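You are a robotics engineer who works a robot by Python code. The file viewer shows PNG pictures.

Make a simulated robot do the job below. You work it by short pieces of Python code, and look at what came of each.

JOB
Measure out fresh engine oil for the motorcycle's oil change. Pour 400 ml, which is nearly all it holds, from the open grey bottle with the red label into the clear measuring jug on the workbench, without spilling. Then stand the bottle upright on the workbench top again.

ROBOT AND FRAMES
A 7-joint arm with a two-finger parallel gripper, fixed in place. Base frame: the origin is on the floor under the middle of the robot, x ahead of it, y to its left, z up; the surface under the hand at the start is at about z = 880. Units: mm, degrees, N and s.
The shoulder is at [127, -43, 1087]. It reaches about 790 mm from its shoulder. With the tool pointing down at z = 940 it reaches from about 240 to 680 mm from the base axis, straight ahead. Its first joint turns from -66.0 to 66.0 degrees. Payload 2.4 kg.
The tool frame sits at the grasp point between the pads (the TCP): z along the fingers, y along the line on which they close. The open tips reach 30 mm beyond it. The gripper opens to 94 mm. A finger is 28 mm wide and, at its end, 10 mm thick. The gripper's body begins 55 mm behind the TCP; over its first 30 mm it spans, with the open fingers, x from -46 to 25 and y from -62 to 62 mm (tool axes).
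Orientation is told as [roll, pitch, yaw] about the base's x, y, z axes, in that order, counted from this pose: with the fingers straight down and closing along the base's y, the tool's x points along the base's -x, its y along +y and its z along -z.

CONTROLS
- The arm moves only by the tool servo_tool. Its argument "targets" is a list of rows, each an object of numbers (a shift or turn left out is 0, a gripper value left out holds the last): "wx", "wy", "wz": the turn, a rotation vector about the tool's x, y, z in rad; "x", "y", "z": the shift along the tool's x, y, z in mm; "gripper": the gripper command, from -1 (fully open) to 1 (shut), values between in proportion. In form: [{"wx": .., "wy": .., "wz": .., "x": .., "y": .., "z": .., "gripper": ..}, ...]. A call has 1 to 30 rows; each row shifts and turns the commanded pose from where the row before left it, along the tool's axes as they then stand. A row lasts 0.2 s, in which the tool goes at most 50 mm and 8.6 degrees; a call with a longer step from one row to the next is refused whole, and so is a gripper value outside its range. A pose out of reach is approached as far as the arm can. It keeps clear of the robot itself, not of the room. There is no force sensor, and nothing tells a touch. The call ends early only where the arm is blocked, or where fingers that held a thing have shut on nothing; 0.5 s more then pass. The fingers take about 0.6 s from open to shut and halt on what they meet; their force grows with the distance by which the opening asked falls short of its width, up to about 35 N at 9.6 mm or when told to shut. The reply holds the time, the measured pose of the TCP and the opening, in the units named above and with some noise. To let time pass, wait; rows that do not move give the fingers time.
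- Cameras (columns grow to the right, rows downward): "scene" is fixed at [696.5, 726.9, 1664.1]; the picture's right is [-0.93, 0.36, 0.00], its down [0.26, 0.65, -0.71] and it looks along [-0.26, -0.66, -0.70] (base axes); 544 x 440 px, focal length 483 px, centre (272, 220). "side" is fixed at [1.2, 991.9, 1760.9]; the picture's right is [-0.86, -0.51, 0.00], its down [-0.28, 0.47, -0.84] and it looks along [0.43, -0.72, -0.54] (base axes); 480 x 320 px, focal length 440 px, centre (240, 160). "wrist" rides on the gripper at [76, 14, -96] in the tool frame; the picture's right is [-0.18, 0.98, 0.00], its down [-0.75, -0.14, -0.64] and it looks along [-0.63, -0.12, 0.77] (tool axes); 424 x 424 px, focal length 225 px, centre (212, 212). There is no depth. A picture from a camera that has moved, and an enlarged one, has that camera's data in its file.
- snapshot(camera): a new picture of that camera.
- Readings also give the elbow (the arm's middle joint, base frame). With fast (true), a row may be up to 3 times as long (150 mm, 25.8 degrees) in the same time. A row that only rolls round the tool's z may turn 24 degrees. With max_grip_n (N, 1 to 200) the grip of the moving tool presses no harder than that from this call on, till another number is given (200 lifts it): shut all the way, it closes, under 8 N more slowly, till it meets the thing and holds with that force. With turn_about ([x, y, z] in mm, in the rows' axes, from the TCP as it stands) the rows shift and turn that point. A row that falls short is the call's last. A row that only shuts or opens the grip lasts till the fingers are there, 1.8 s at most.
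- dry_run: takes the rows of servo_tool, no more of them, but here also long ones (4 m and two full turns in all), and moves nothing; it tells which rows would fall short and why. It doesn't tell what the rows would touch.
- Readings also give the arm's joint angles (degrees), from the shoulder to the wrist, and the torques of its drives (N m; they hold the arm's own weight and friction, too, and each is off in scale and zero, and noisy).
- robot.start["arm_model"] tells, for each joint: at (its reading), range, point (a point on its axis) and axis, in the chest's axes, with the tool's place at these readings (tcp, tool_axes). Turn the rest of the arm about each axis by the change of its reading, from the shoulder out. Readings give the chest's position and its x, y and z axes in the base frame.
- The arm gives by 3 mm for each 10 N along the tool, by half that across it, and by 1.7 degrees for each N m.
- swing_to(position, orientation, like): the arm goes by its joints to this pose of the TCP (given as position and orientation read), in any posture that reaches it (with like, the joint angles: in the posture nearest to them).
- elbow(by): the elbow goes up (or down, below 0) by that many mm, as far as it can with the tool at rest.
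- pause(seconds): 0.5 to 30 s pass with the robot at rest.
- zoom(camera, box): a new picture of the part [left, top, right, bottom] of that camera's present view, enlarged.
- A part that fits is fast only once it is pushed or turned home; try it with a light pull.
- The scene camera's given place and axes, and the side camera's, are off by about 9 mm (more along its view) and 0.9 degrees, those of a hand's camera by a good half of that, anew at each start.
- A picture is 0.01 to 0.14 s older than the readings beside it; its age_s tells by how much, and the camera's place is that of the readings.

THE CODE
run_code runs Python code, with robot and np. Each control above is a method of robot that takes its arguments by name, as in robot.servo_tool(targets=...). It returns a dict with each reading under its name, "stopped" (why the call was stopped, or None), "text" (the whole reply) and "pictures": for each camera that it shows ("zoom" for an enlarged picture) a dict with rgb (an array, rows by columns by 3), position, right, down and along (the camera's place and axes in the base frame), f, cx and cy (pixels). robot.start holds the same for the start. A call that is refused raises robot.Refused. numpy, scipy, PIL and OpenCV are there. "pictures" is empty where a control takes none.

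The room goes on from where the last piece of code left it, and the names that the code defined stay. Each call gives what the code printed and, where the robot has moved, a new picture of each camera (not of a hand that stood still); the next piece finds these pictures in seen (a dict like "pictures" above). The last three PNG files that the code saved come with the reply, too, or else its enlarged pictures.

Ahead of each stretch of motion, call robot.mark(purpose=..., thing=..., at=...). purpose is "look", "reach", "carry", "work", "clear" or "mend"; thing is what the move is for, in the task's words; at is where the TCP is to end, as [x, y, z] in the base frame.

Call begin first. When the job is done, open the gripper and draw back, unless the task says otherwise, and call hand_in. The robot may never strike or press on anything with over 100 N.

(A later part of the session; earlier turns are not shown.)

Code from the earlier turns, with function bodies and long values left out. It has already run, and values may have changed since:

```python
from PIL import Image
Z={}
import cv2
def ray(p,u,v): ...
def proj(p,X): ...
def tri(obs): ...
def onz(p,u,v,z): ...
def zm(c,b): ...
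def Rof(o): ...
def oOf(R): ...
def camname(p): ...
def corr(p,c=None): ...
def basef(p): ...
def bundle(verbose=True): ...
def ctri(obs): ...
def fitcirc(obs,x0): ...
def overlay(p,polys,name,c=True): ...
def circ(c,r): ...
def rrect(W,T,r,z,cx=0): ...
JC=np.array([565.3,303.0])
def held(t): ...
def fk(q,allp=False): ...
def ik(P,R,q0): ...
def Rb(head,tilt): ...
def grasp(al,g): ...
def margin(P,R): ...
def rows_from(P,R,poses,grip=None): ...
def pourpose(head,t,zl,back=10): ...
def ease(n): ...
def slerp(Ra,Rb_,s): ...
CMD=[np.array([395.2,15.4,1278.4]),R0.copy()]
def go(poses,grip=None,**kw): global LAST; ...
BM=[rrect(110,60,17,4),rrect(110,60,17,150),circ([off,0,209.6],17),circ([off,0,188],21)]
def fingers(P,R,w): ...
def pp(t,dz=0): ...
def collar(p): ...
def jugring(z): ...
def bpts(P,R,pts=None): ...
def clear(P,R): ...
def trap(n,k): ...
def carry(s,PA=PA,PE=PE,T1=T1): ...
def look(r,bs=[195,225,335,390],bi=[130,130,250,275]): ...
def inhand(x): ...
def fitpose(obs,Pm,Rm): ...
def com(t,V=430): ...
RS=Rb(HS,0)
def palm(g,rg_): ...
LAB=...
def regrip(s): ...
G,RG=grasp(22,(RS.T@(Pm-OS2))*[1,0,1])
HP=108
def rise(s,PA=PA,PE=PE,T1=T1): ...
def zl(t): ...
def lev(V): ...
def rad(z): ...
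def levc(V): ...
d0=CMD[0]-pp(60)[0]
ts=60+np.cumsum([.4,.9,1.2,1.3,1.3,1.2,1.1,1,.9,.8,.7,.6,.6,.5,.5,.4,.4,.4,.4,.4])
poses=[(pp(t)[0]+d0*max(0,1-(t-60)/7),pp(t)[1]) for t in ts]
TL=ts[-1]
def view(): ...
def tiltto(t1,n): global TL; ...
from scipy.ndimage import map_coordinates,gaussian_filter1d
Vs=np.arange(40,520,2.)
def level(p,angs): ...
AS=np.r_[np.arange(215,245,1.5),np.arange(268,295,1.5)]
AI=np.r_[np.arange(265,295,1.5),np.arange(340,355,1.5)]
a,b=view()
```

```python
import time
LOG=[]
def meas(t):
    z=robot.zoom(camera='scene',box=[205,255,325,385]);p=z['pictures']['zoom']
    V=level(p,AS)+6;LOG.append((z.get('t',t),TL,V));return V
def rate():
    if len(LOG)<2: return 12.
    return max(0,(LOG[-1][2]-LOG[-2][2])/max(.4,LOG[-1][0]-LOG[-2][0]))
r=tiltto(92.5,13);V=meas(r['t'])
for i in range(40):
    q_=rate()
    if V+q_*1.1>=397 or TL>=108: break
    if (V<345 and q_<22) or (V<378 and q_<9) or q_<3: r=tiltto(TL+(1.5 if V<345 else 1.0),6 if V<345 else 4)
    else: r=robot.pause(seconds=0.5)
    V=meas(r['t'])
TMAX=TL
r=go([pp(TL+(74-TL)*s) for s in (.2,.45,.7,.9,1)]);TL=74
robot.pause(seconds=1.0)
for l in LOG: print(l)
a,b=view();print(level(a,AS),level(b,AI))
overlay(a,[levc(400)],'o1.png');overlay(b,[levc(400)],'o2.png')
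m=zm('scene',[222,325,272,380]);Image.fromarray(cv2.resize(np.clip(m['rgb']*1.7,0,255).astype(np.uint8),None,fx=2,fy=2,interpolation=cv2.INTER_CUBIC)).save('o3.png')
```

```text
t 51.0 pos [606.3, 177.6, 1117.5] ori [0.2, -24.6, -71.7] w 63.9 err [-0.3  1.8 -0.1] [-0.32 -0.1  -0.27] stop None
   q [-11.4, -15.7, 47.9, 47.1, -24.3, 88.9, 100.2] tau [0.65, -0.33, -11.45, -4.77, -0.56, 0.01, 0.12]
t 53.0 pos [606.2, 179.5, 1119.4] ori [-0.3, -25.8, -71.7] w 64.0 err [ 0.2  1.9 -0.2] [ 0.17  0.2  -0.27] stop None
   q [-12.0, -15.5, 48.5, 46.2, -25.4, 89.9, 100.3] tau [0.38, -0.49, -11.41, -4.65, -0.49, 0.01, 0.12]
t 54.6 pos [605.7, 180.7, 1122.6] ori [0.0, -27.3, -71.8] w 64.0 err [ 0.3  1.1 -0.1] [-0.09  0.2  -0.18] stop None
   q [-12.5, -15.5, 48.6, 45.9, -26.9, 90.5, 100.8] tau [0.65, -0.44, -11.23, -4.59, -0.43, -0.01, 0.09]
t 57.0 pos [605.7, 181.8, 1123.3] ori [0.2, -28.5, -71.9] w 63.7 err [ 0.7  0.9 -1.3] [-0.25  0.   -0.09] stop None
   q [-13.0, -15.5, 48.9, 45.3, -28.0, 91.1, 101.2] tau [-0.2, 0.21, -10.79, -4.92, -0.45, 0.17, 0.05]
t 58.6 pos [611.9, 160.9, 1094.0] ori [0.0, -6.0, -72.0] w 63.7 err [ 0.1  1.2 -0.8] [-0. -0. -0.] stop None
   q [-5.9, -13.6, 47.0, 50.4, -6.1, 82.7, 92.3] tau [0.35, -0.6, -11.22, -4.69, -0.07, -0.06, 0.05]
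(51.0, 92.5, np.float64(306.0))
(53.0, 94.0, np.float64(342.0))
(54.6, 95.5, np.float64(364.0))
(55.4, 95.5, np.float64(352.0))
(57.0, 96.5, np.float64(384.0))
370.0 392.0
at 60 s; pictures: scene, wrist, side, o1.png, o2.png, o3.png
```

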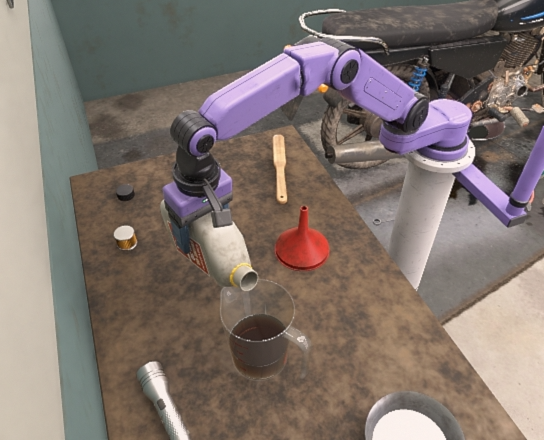

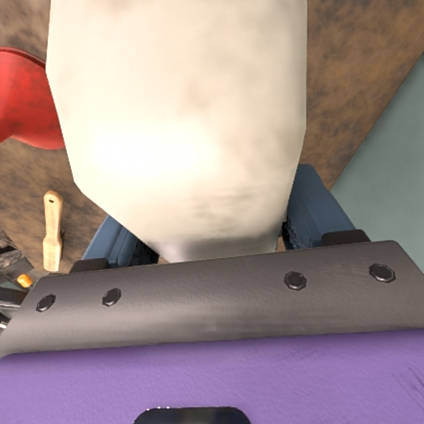

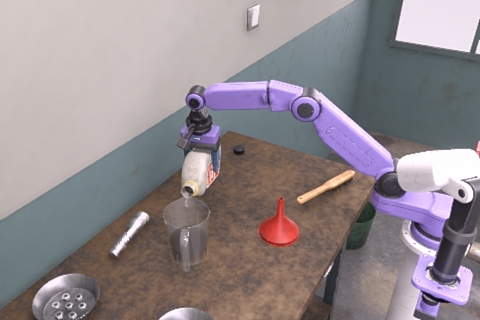

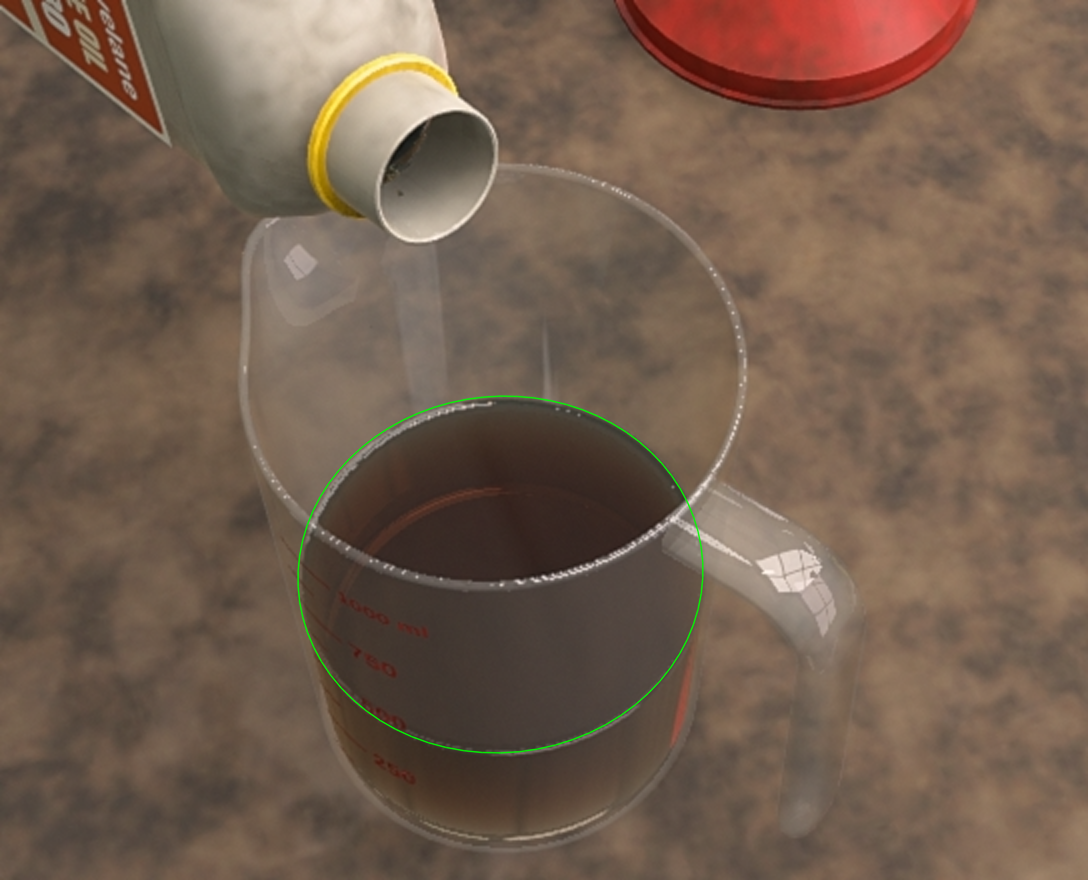

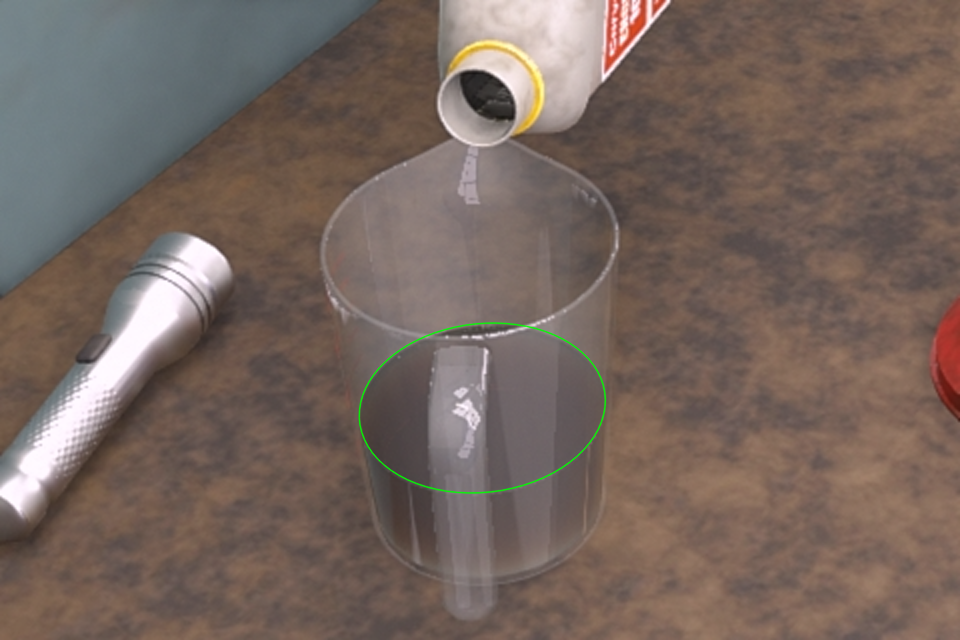

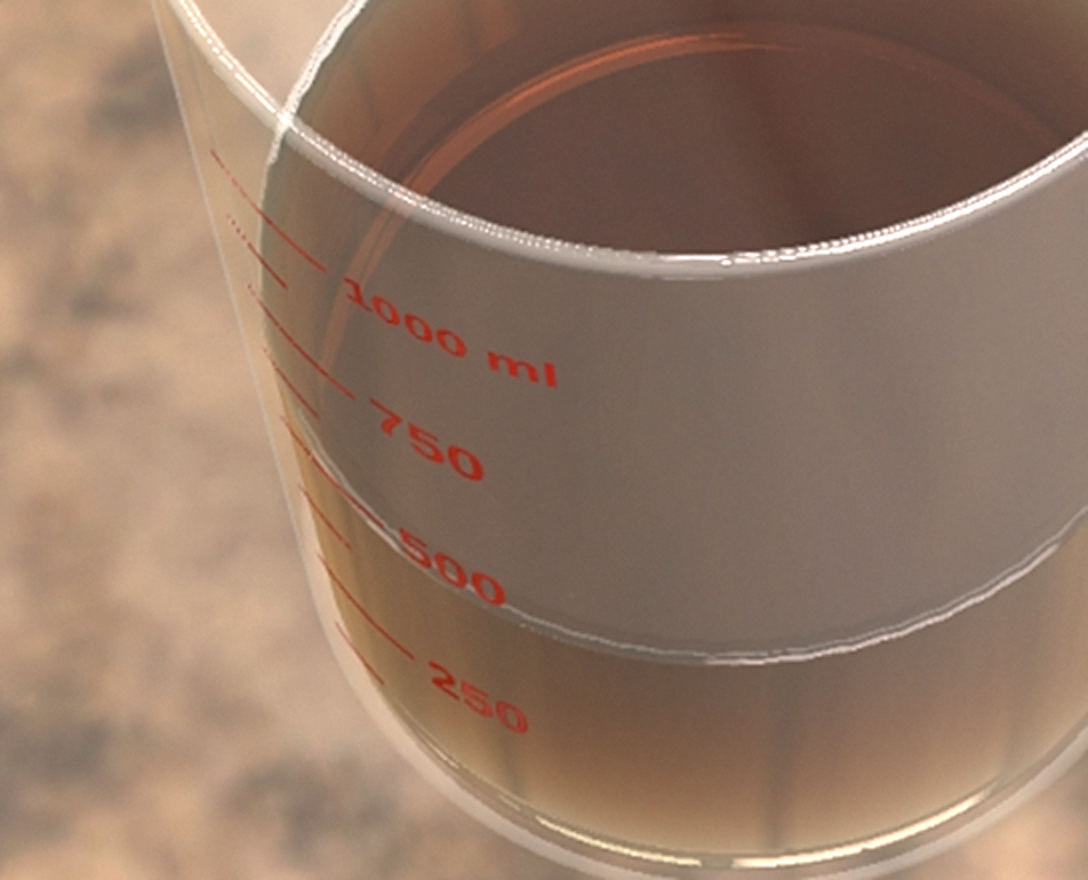

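```python
a2=zm('scene',[215,305,305,382]);b2=zm('side',[160,215,220,270])
def edge(p,angs,z0=936.,r0=51.3,sign=1):
    q=corr(p);g=cv2.GaussianBlur(p['rgb'].astype(np.float32),(0,0),1.0);g=g[...,0]*1.5-g[...,2]*.5;pts=[]
    for an in np.radians(angs):
        rr=np.arange(r0-4,r0+4,.1);X=np.c_[JC[0]+rr*np.cos(an),JC[1]+rr*np.sin(an),np.full(len(rr),z0)]
        uv=proj(q,X);I=map_coordinates(g,[uv[:,1]-.5,uv[:,0]-.5],order=1);k=np.argmax(sign*gaussian_filter1d(I,3,order=1));pts.append(uv[k])
    return pts
pa=edge(a2,np.r_[150:175:6,215:250:6,345:370:6]);pb=edge(b2,np.r_[215:280:8,345:400:8])
near=[(u/2,v/2) for u,v in [(350,505),(420,568),(520,622),(620,653),(740,664),(860,648),(960,610),(1050,550)]]
fit,res=fitcirc([(a2,pa),(b2,pb),(m,near)],[565,303,936,51]);print(fit,res)
for zb in (883,884.4):
    r2=fit[3]+.3;r1=r2-0.071*(fit[2]-zb);print(zb,np.pi*(fit[2]-zb)*(r1*r1+r1*r2+r2*r2)/3000)
print('by ticks',np.interp(fit[2],[917.6,948],[250,500]))
overlay(a2,[levc(375),levc(425)],'o1.png');overlay(b2,[levc(375),levc(425)],'o2.png')
```

```text
[564.7 303.4 935.4  51.2] [ 0.2  0.5  0.  -0.8 -0.2 -0.2 -0.2 -0.1 -0.4 -0.5 -0.3 -0.5 -0.1 -0.2
  0.2 -0.9  1.3 -0.3 -0.3 -0.1 -0.3 -0.4 -0.2 -0.5  4.  -0.4 -0.3 -0.2
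 -0.2  0.  -0.1 -0.   0.4  0.3  0.   0.1  0.2  0.4  0.2 -0.1]
883 405.8302832259718
884.4 395.7687048534251
by ticks 396.38157894736815
at 60 s; pictures: o1.png, o2.png
```

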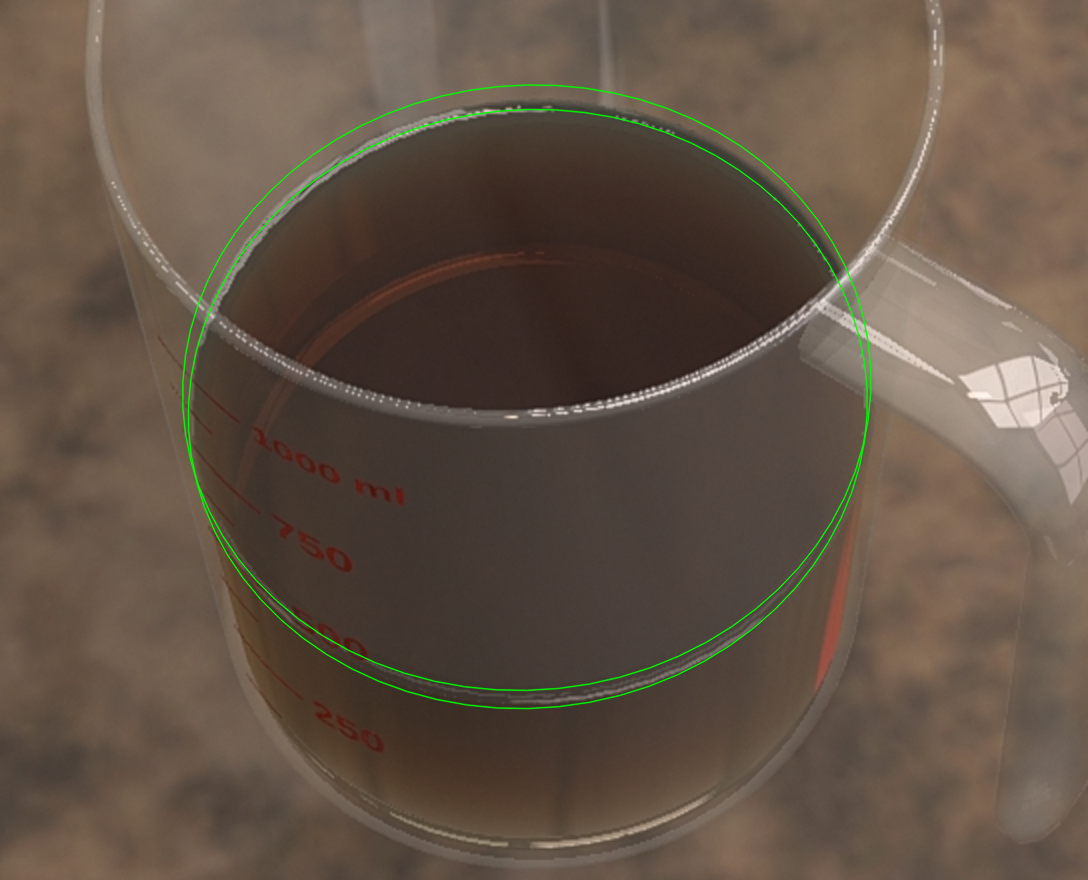

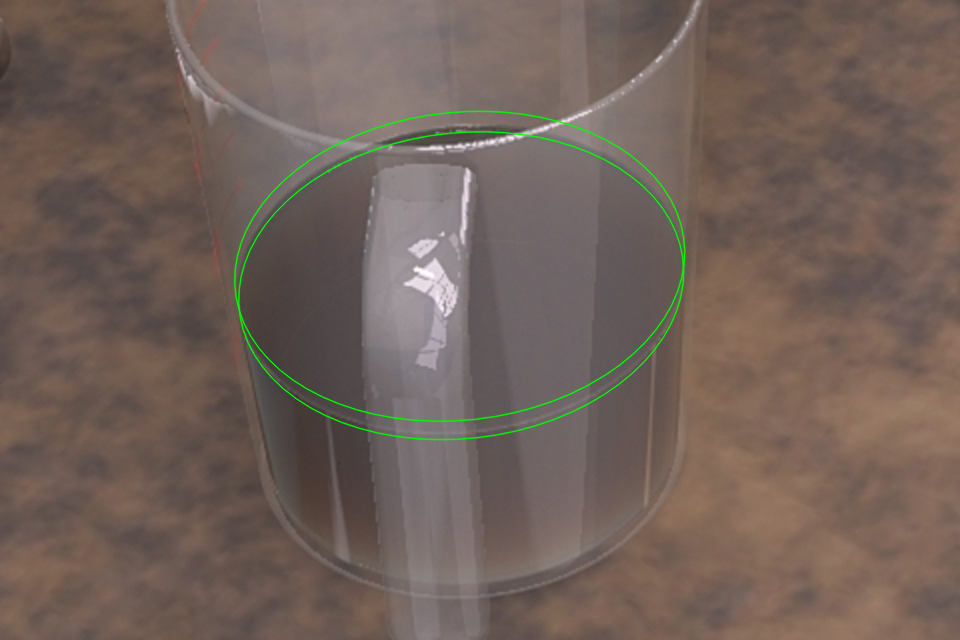

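```python
def avg(c,box,n=6):
    ps=[zm(c,box) for _ in range(n)];p=dict(ps[0]);p['rgbf']=np.mean([q['rgb'].astype(float) for q in ps],0);p['rgb']=p['rgbf'].astype(np.uint8);return p
s1=avg('side',[158,208,192,258]);s2=avg('scene',[222,325,272,380])
def redmap(p):
    im=p.get('rgbf',p['rgb'].astype(float));rd=(im[...,0]-im[...,1])/(im[...,0]+im[...,1]+20);return rd-cv2.medianBlur((rd*400+100).clip(0,255).astype(np.uint8),15)/400.+.25
maps=[(s1,redmap(s1)),(Z['sc_m'],redmap(Z['sc_m'])),(Z['wr_m'],redmap(Z['wr_m']))]
Image.fromarray(cv2.resize(np.concatenate([np.clip(s1['rgbf']*1.6,0,255),np.repeat(np.clip(maps[0][1]*5000,0,255)[...,None],3,2)],1)[:,100:860].astype(np.uint8),None,fx=2,fy=2,interpolation=cv2.INTER_CUBIC)).save('o1.png')
zt=np.array([917.6,948,976,1002]);rt=np.array([53.5,55.6,57.4,59.2]);an=np.radians(np.arange(2,27,.5))
for nm,(p,mp) in zip(('side','scene','wrist'),maps):
    q=corr(p);out=[]
    for dr in (-2,-1,0,1):
        dzs=np.arange(-8,8,.1);sc=[]
        for dz in dzs:
            X=np.stack([565+(rt[:,None]+dr)*np.cos(an),303.3+(rt[:,None]+dr)*np.sin(an),zt[:,None]+dz+0*an],-1);uv=proj(q,X)-.5
            sc.append(map_coordinates(mp,[uv[...,1],uv[...,0]],order=1).mean())
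        out.append((dr,round(float(dzs[np.argmax(sc)]),1),round(float(max(sc)),4)))
    print(nm,out)
Image.fromarray(cv2.resize(np.clip(s2['rgbf']*1.8,0,255).astype(np.uint8),None,fx=2,fy=2,interpolation=cv2.INTER_CUBIC)).save('o2.png')
```

```text
side [(-2, 2.4, 0.0175), (-1, 0.4, 0.0189), (0, -1.7, 0.0193), (1, -3.7, 0.0199)]
scene [(-2, -4.2, 0.0391), (-1, -1.1, 0.0346), (0, 2.1, 0.0248), (1, 5.3, 0.017)]
wrist [(-2, 3.0, 0.0741), (-1, 1.9, 0.0778), (0, 0.8, 0.0802), (1, -0.2, 0.0807)]
at 60 s; pictures: o1.png, o2.png
```

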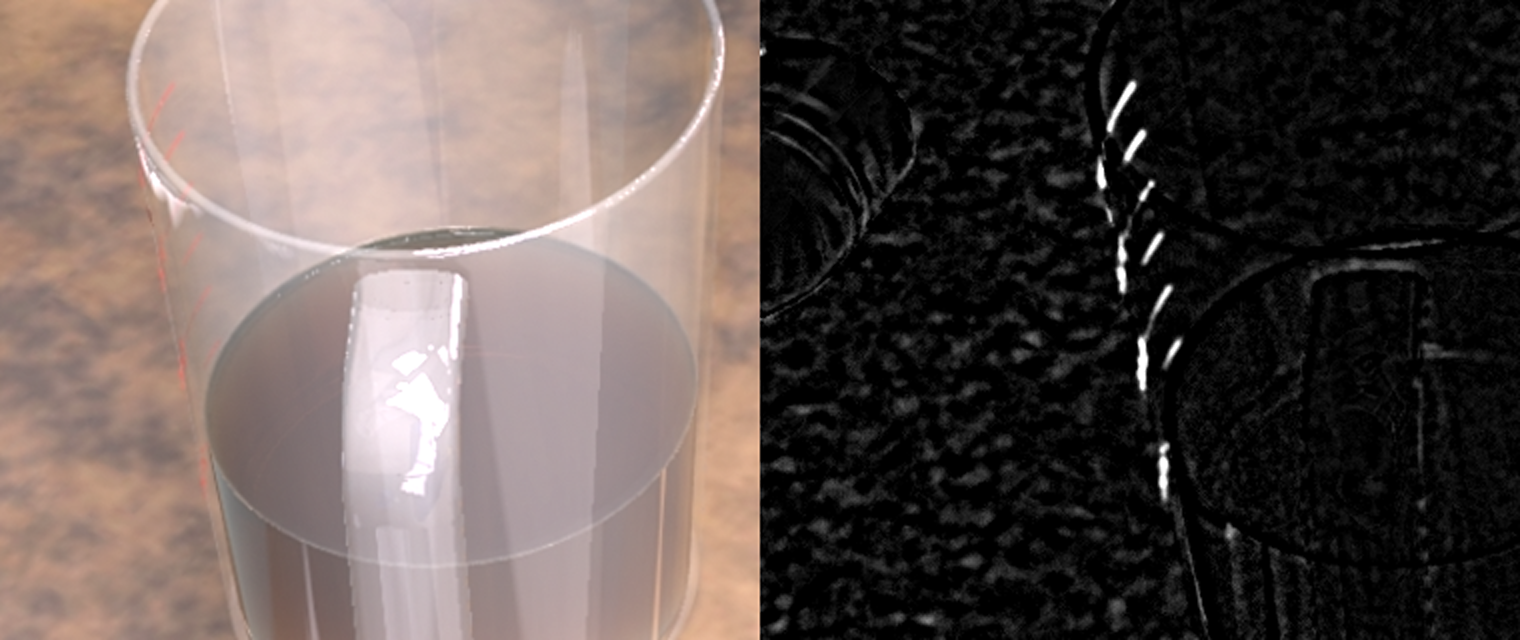

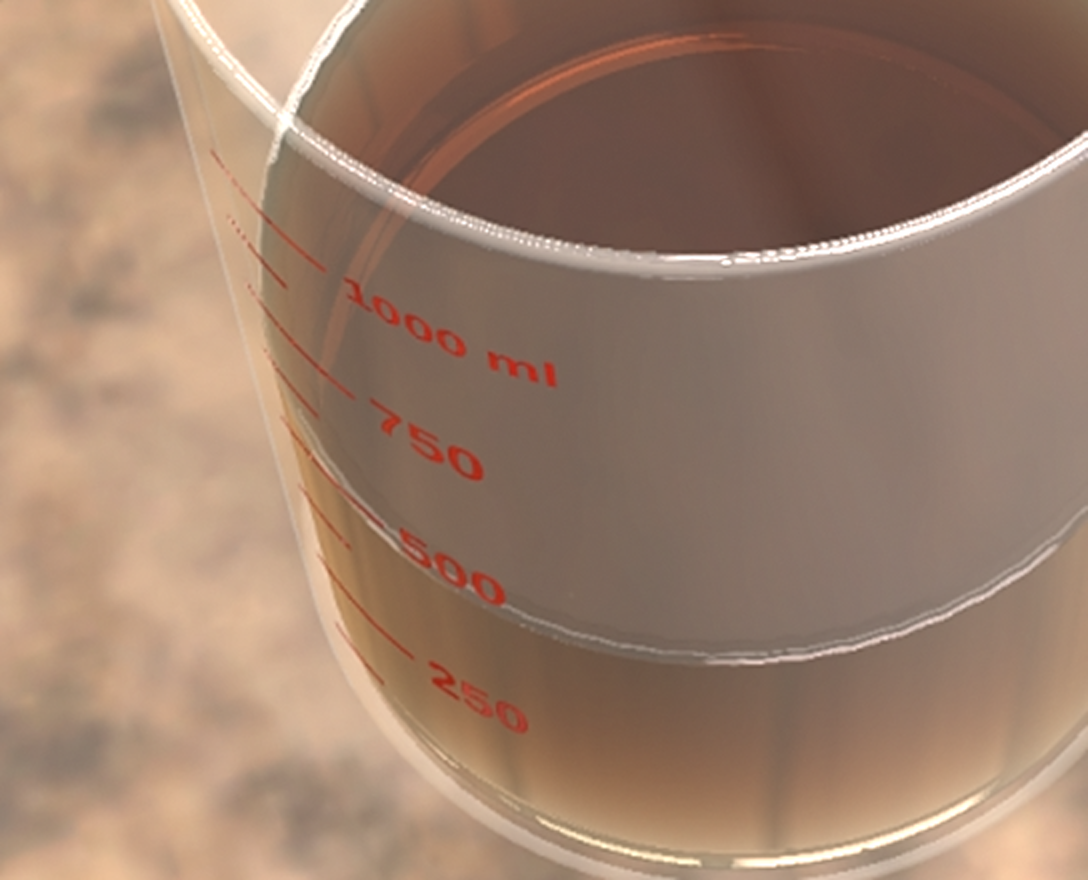

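```python
s3=avg('scene',[228,308,292,372],5)
q=corr(s3);g=s3['rgbf'].mean(2)
rr=np.arange(44,56,.05);an=np.radians(np.arange(0,360,.35))
X=np.stack([564.7+rr[:,None]*np.cos(an),303.4+rr[:,None]*np.sin(an),935.4+0*rr[:,None]*an],-1);uv=proj(q,X)-.5
U=map_coordinates(g,[uv[...,1],uv[...,0]],order=3)
im=np.clip((U-35)*3,0,255).astype(np.uint8);im=cv2.resize(im,None,fx=1,fy=2);im=np.repeat(im[...,None],3,2)
for k in range(44,56): im[int((k-44)*40),:12]=[0,255,0]
Image.fromarray(im).save('o1.png')
ad=np.degrees(an)
for lo_,hi_ in((55,75),(150,170),(255,265),(280,300),(340,355)):
    print(lo_,hi_,np.median(U[:,(ad>lo_)&(ad<hi_)],1)[40:180:5].round().astype(int).tolist())
print(rr[40:180:5].round(2).tolist())
```

```text
55 75 [58, 59, 58, 58, 58, 58, 58, 58, 58, 58, 58, 57, 55, 55, 56, 54, 55, 63, 69, 62, 56, 57, 58, 53, 49, 48, 49, 49]
150 170 [94, 95, 97, 97, 97, 98, 99, 101, 104, 109, 112, 115, 118, 119, 119, 129, 130, 121, 122, 124, 127, 131, 135, 137, 138, 138, 139, 139]
255 265 [63, 64, 65, 67, 68, 68, 69, 69, 70, 68, 66, 80, 117, 139, 149, 129, 115, 91, 77, 81, 90, 100, 107, 108, 108, 108, 108, 108]
280 300 [66, 66, 67, 68, 68, 69, 69, 69, 68, 67, 64, 68, 99, 134, 138, 123, 122, 129, 138, 138, 123, 111, 110, 112, 112, 113, 112, 112]
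340 355 [59, 60, 60, 61, 61, 61, 62, 62, 62, 61, 62, 63, 64, 64, 65, 66, 67, 67, 68, 73, 82, 89, 89, 90, 90, 91, 91, 92]
[46.0, 46.25, 46.5, 46.75, 47.0, 47.25, 47.5, 47.75, 48.0, 48.25, 48.5, 48.75, 49.0, 49.25, 49.5, 49.75, 50.0, 50.25, 50.5, 50.75, 51.0, 51.25, 51.5, 51.75, 52.0, 52.25, 52.5, 52.75]
at 60 s; pictures: o1.png
```

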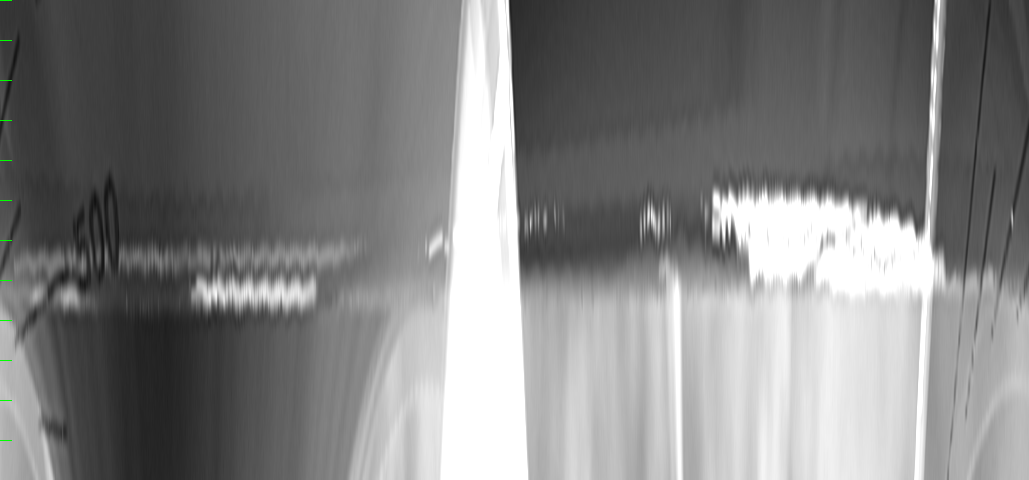

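```python
AS2=np.arange(212,243,1.)
def both():
    a,b=view();return level(a,AS2),level(b,AI)
base=np.mean([both() for _ in range(3)],0);print('base',base)
robot.mark(purpose='work',thing='top up the oil in the measuring jug to 400 ml',at=pp(96.7)[0].round(1).tolist())
r=go([pp(74+(96.7-74)*s) for s in ease(11)]);TL=96.7;t0=r['t'];L2=[]
for i in range(8):
    d=np.array(both())-base;L2.append((r['t'],d))
    if d.mean()>=12 or r['t']-t0>3.6: break
    r=robot.pause(seconds=0.5)
r=go([pp(TL+(74-TL)*s) for s in ease(6)]);TL=74
robot.pause(seconds=1.0)
print(L2);print(both(),both())
a2=zm('scene',[215,305,305,382]);b2=zm('side',[160,215,220,270])
overlay(a2,[levc(400),levc(425)],'o1.png');overlay(b2,[levc(400),levc(425)],'o2.png')
```

```text
base [394. 390.]
t 62.7 pos [604.2, 182.3, 1125.1] ori [-0.1, -28.6, -72.1] w 63.7 err [-0.7  1.1  0.1] [0.15 0.1  0.09] stop None
   q [-13.7, -14.6, 48.7, 45.5, -28.1, 91.3, 101.2] tau [0.06, 0.18, -10.66, -5.01, -0.48, 0.16, 0.04]
t 64.7 pos [612.8, 160.4, 1093.5] ori [0.0, -6.0, -72.2] w 63.7 err [ 1.   0.7 -1.3] [ 0.02 -0.    0.2 ] stop None
   q [-6.6, -12.7, 46.9, 50.5, -6.1, 82.8, 92.2] tau [0.37, -0.3, -10.77, -4.56, -0.13, -0.11, 0.08]
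[(62.7, array([18., 12.]))]
(np.float64(398.0), np.float64(396.0)) (np.float64(400.0), np.float64(396.0))
at 66 s; pictures: scene, wrist, side, o1.png, o2.png
```

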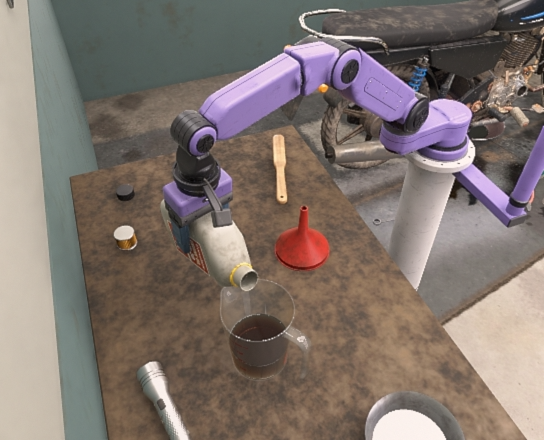

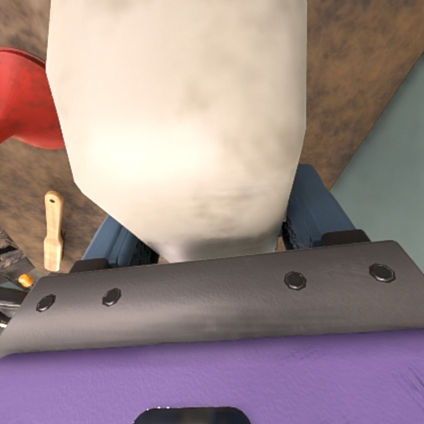

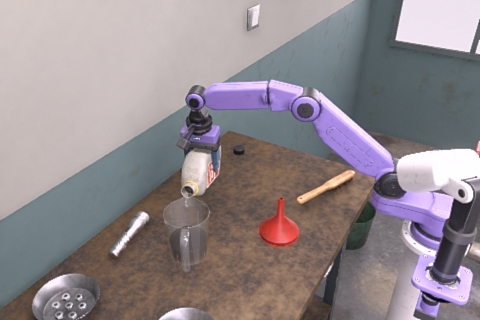

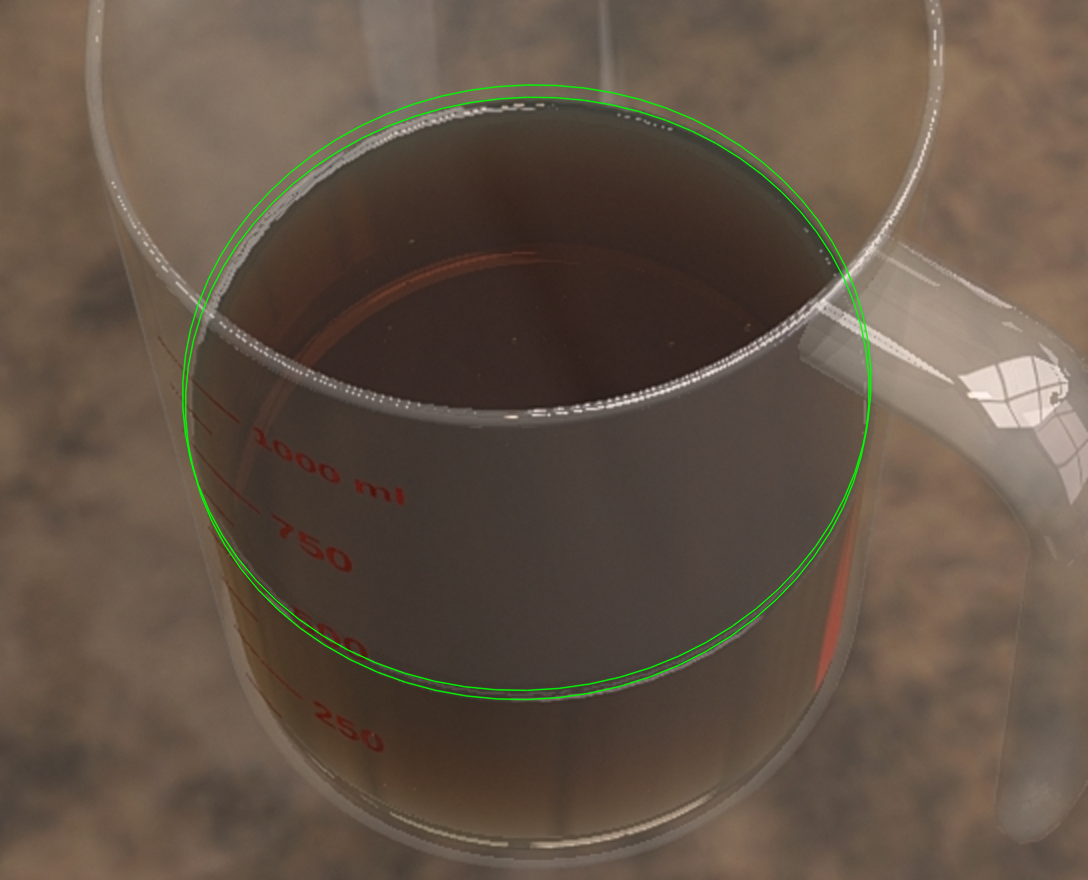

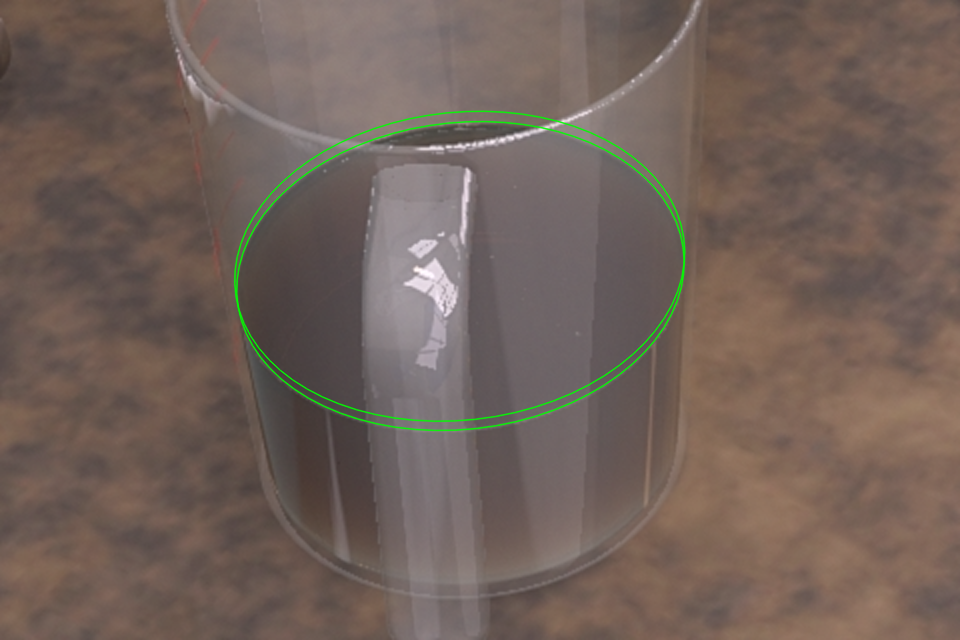

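```python
HF=100;OF=np.array([582,118,880.]);RF=Rb(HF,0)
PF=OF+RF@G+[0,0,-0.9];P1=CMD[0].copy()
def lower(s):
    c1=P1+RS@[-25,0,-8];c2=PF+[0,0,75]
    P=(1-s)**3*P1+3*s*(1-s)**2*c1+3*s*s*(1-s)*c2+s**3*PF
    u=min(1,s/0.93)
    return P,Rb(HP+(HF-HP)*u,74*(1-u)**1.5)@RG
dn=[lower(s) for s in ease(20)]
RT=RF@RG
def away(s):
    c=PF-75*RT[:,2];e=PF-100*RT[:,2]+[-15,0,55]
    return (1-s)**2*PF+2*s*(1-s)*c+s*s*e,RT
aw=[away(s) for s in ease(8)]
cl=[clear(*p) for p in dn];print(cl);print([round(margin(*p)) for p in aw])
q=np.array(r['joint angles'])
for P,R in dn[3::4]+aw[1::2]:
    q,e=ik(P,R,q);print(P.round(),q.round(),round(e,2))
rows=rows_from(*CMD,dn+aw);mx=max(np.degrees(np.linalg.norm([r_['wx'],r_['wy'],r_['wz']])) for r_ in rows);print(mx)
d=robot.dry_run(targets=rows)['text'];print(d)
if d.startswith('every row') and min(c[0] for c in cl)>=10 and mx<8.6:
    robot.mark(purpose='carry',thing='grey bottle, upright onto the workbench top',at=PF.round(1).tolist())
    r=go(dn)
    a=zm('scene',[155,185,275,320]);b=zm('side',[170,135,250,230])
    pl=[OF+m_@RF.T for m_ in BM+[LAB]]
    overlay(a,pl,'o1.png');overlay(b,pl,'o2.png')
```

```text
[(12, 183, 115, 36), (14, 182, 112, 35), (17, 179, 108, 35), (21, 174, 102, 35), (25, 168, 96, 36), (30, 160, 89, 38), (34, 153, 83, 41), (38, 145, 76, 46), (41, 137, 70, 50), (45, 129, 64, 55), (48, 122, 58, 60), (52, 115, 51, 63), (55, 109, 44, 66), (59, 105, 36, 67), (61, 102, 28, 68), (64, 100, 19, 68), (65, 100, 11, 68), (65, 99, 5, 67), (65, 99, 0, 67), (65, 99, -1, 66)]
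[65, 62, 58, 55, 53, 52, 52, 53]
[ 613.  153. 1091.] [ -3. -11.  47.  51.   5.  82.  87.] 0.0
[ 608.  132. 1074.] [ 4. -9. 49. 57. 31. 82. 73.] 0.0
[ 595.  108. 1034.] [ 9. -5. 56. 66. 53. 84. 55.] 0.0
[587.  98. 988.] [11. -4. 64. 68. 62. 87. 45.] 0.0
[586.  97. 967.] [11. -4. 67. 67. 63. 86. 43.] 0.0
[589.  77. 976.] [12. -3. 67. 65. 61. 88. 45.] 0.0
[ 592.   39. 1004.] [14. -2. 65. 62. 59. 93. 48.] 0.0
[ 590.   13. 1042.] [16. -1. 61. 61. 58. 97. 51.] 0.0
[ 587.    5. 1060.] [17. -1. 59. 61. 58. 99. 52.] 0.0
7.094734807541677
every row is in reach
t 70.4 pos [585.2, 98.5, 969.4] ori [0.3, 68.0, -79.4] w 63.7 err [-0.6  2.   2.1] [ 0.26  0.   -0.22] stop None
   q [14.7, -9.0, 67.0, 66.9, 63.6, 85.6, 43.9] tau [0.94, 0.29, -10.36, -2.89, 0.43, 0.42, 0.02]
at 71 s; pictures: scene, wrist, side, o1.png, o2.png
```

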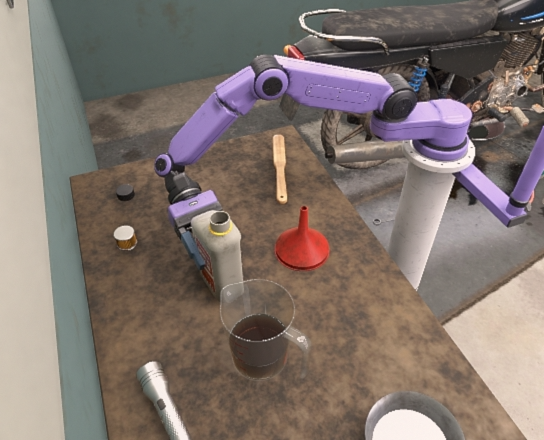

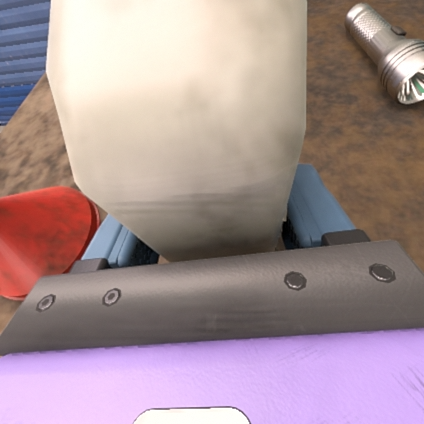

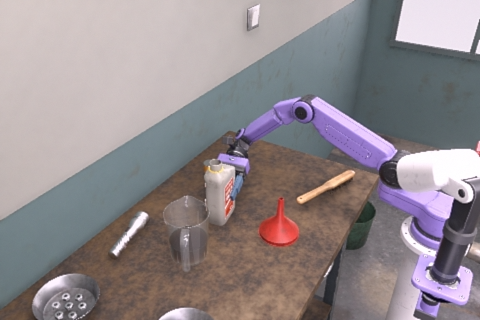

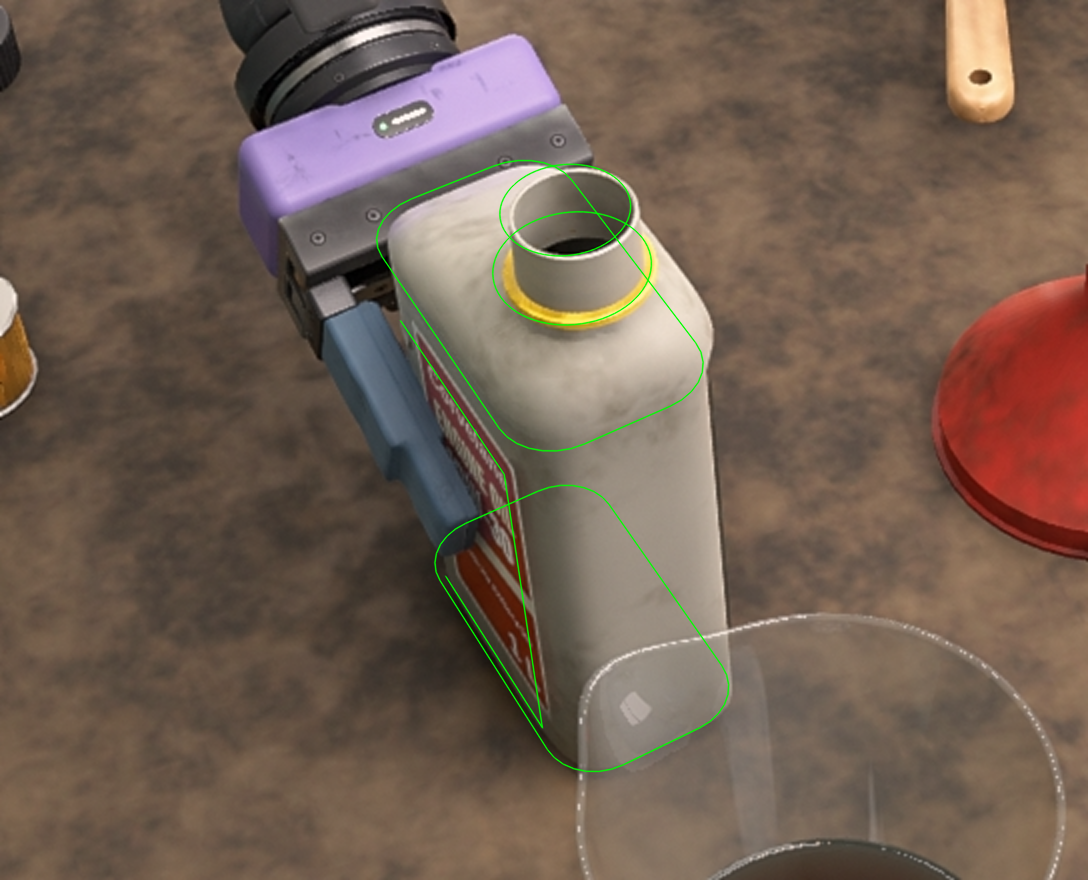

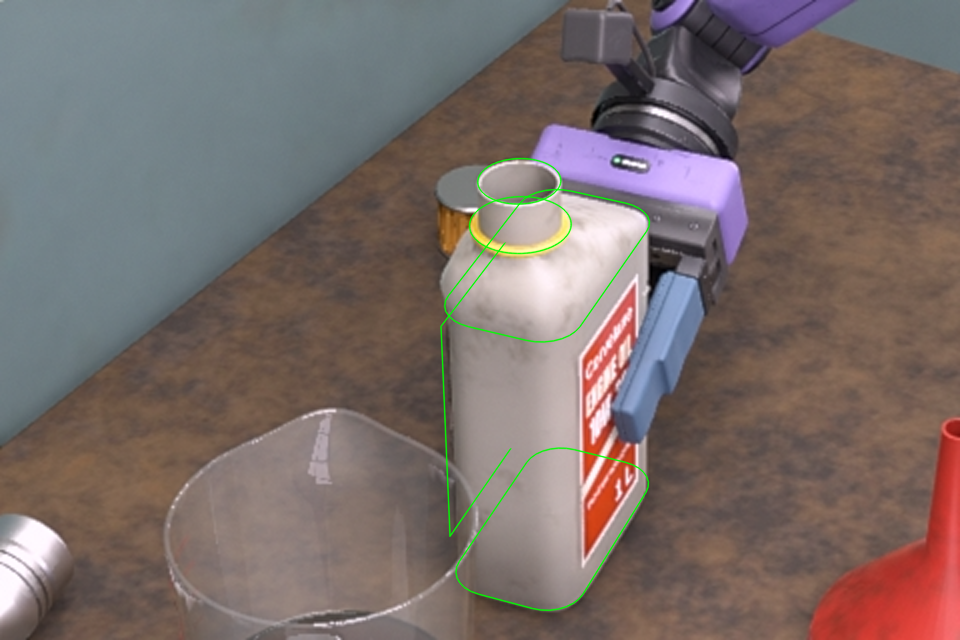

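```python
robot.mark(purpose='clear',thing='grey bottle',at=aw[-1][0].round(1).tolist())
r=go([tuple(CMD)]+aw,-1)
a2=zm('scene',[215,305,305,382]);b2=zm('side',[160,215,220,270])
print(both())
pa=edge(a2,np.r_[150:175:6,215:250:6,345:370:6]);pb=edge(b2,np.r_[215:275:8,345:400:8])
fit,res=fitcirc([(a2,pa),(b2,pb)],[565,303,936,51]);print(fit,np.interp(fit[2],[917.4,947.8],[250,500]))
a=zm('scene',[130,190,350,400]);b=zm('side',[110,130,310,290]);c=zm('scene',[215,305,305,382])
```

```text
t 74.0 pos [585.8, 6.8, 1059.6] ori [0.3, 68.0, -79.8] w 93.7 err [-1.1  1.6 -0.2] [-0.11  0.   -0.07] stop None
   q [19.5, -4.9, 59.2, 61.2, 58.4, 98.3, 52.3] tau [0.32, -0.14, -10.34, -4.09, 0.84, 0.63, 0.09]
(np.float64(400.0), np.float64(394.0))
[564.7 303.6 936.   51.2] 402.9605263157898
at 74 s; pictures: scene, wrist, side, 152_zoom.png, 153_zoom.png, 154_zoom.png
```

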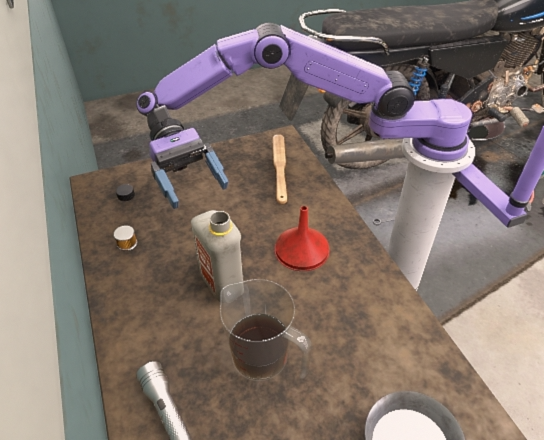

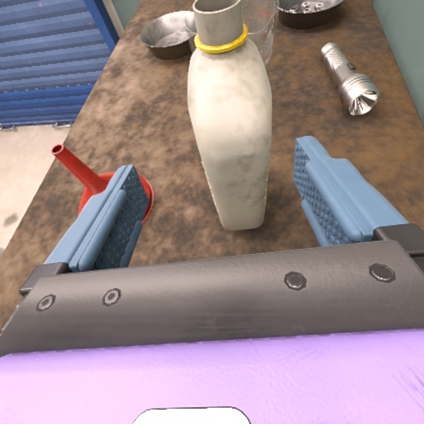

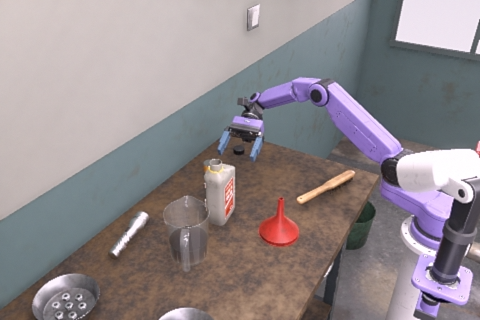

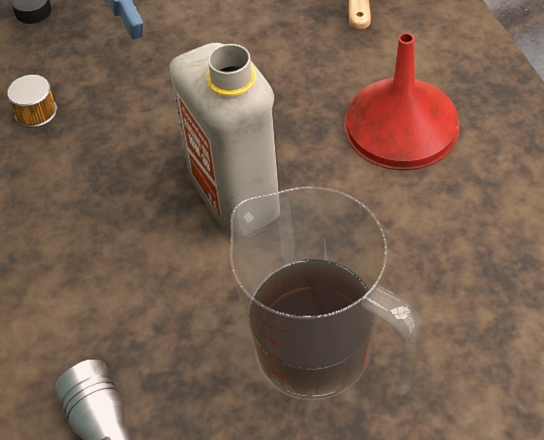

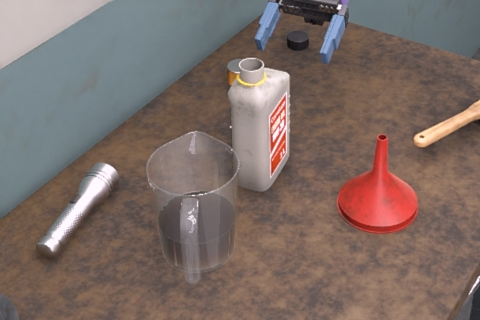

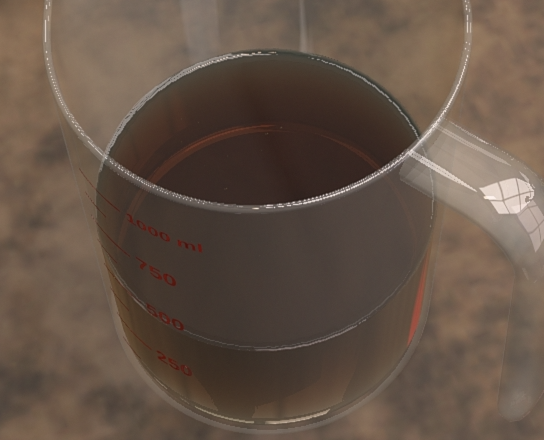

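```python
P1=CMD[0].copy();e=P1+[-25,-35,65]
robot.mark(purpose='clear',thing='grey bottle',at=e.round(1).tolist())
r=go([(P1+(e-P1)*s,RT) for s in ease(5)],-1)
```

```text
t 75.5 pos [561.0, -29.6, 1123.3] ori [0.4, 68.0, -79.8] w 93.7 err [-0.9  0.2 -1.5] [-0.21  0.   -0.07] stop None
   q [22.2, -3.4, 50.1, 64.7, 57.0, 104.4, 55.0] tau [0.11, -0.23, -9.86, -4.11, 0.86, 0.58, 0.12]
at 75 s; pictures: scene, wrist, side
```

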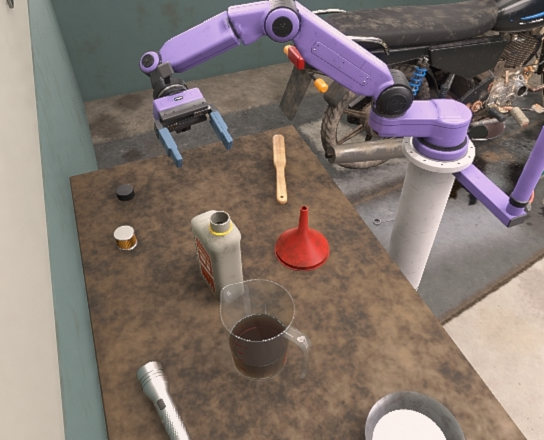

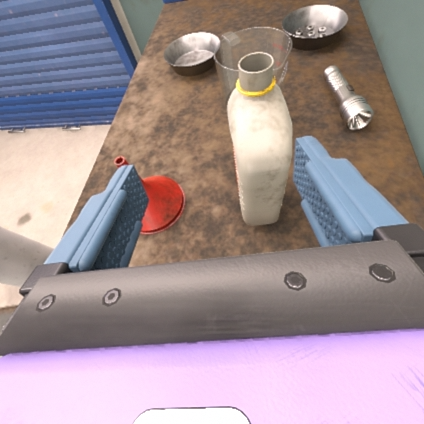

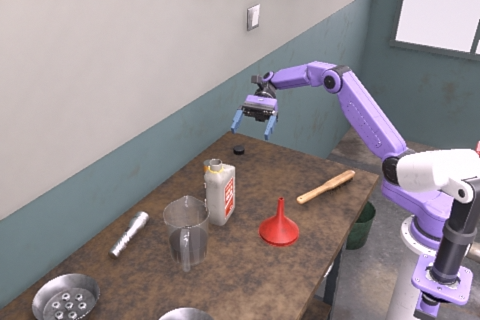

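Request:
hand_in()

```text
Handed in.
```

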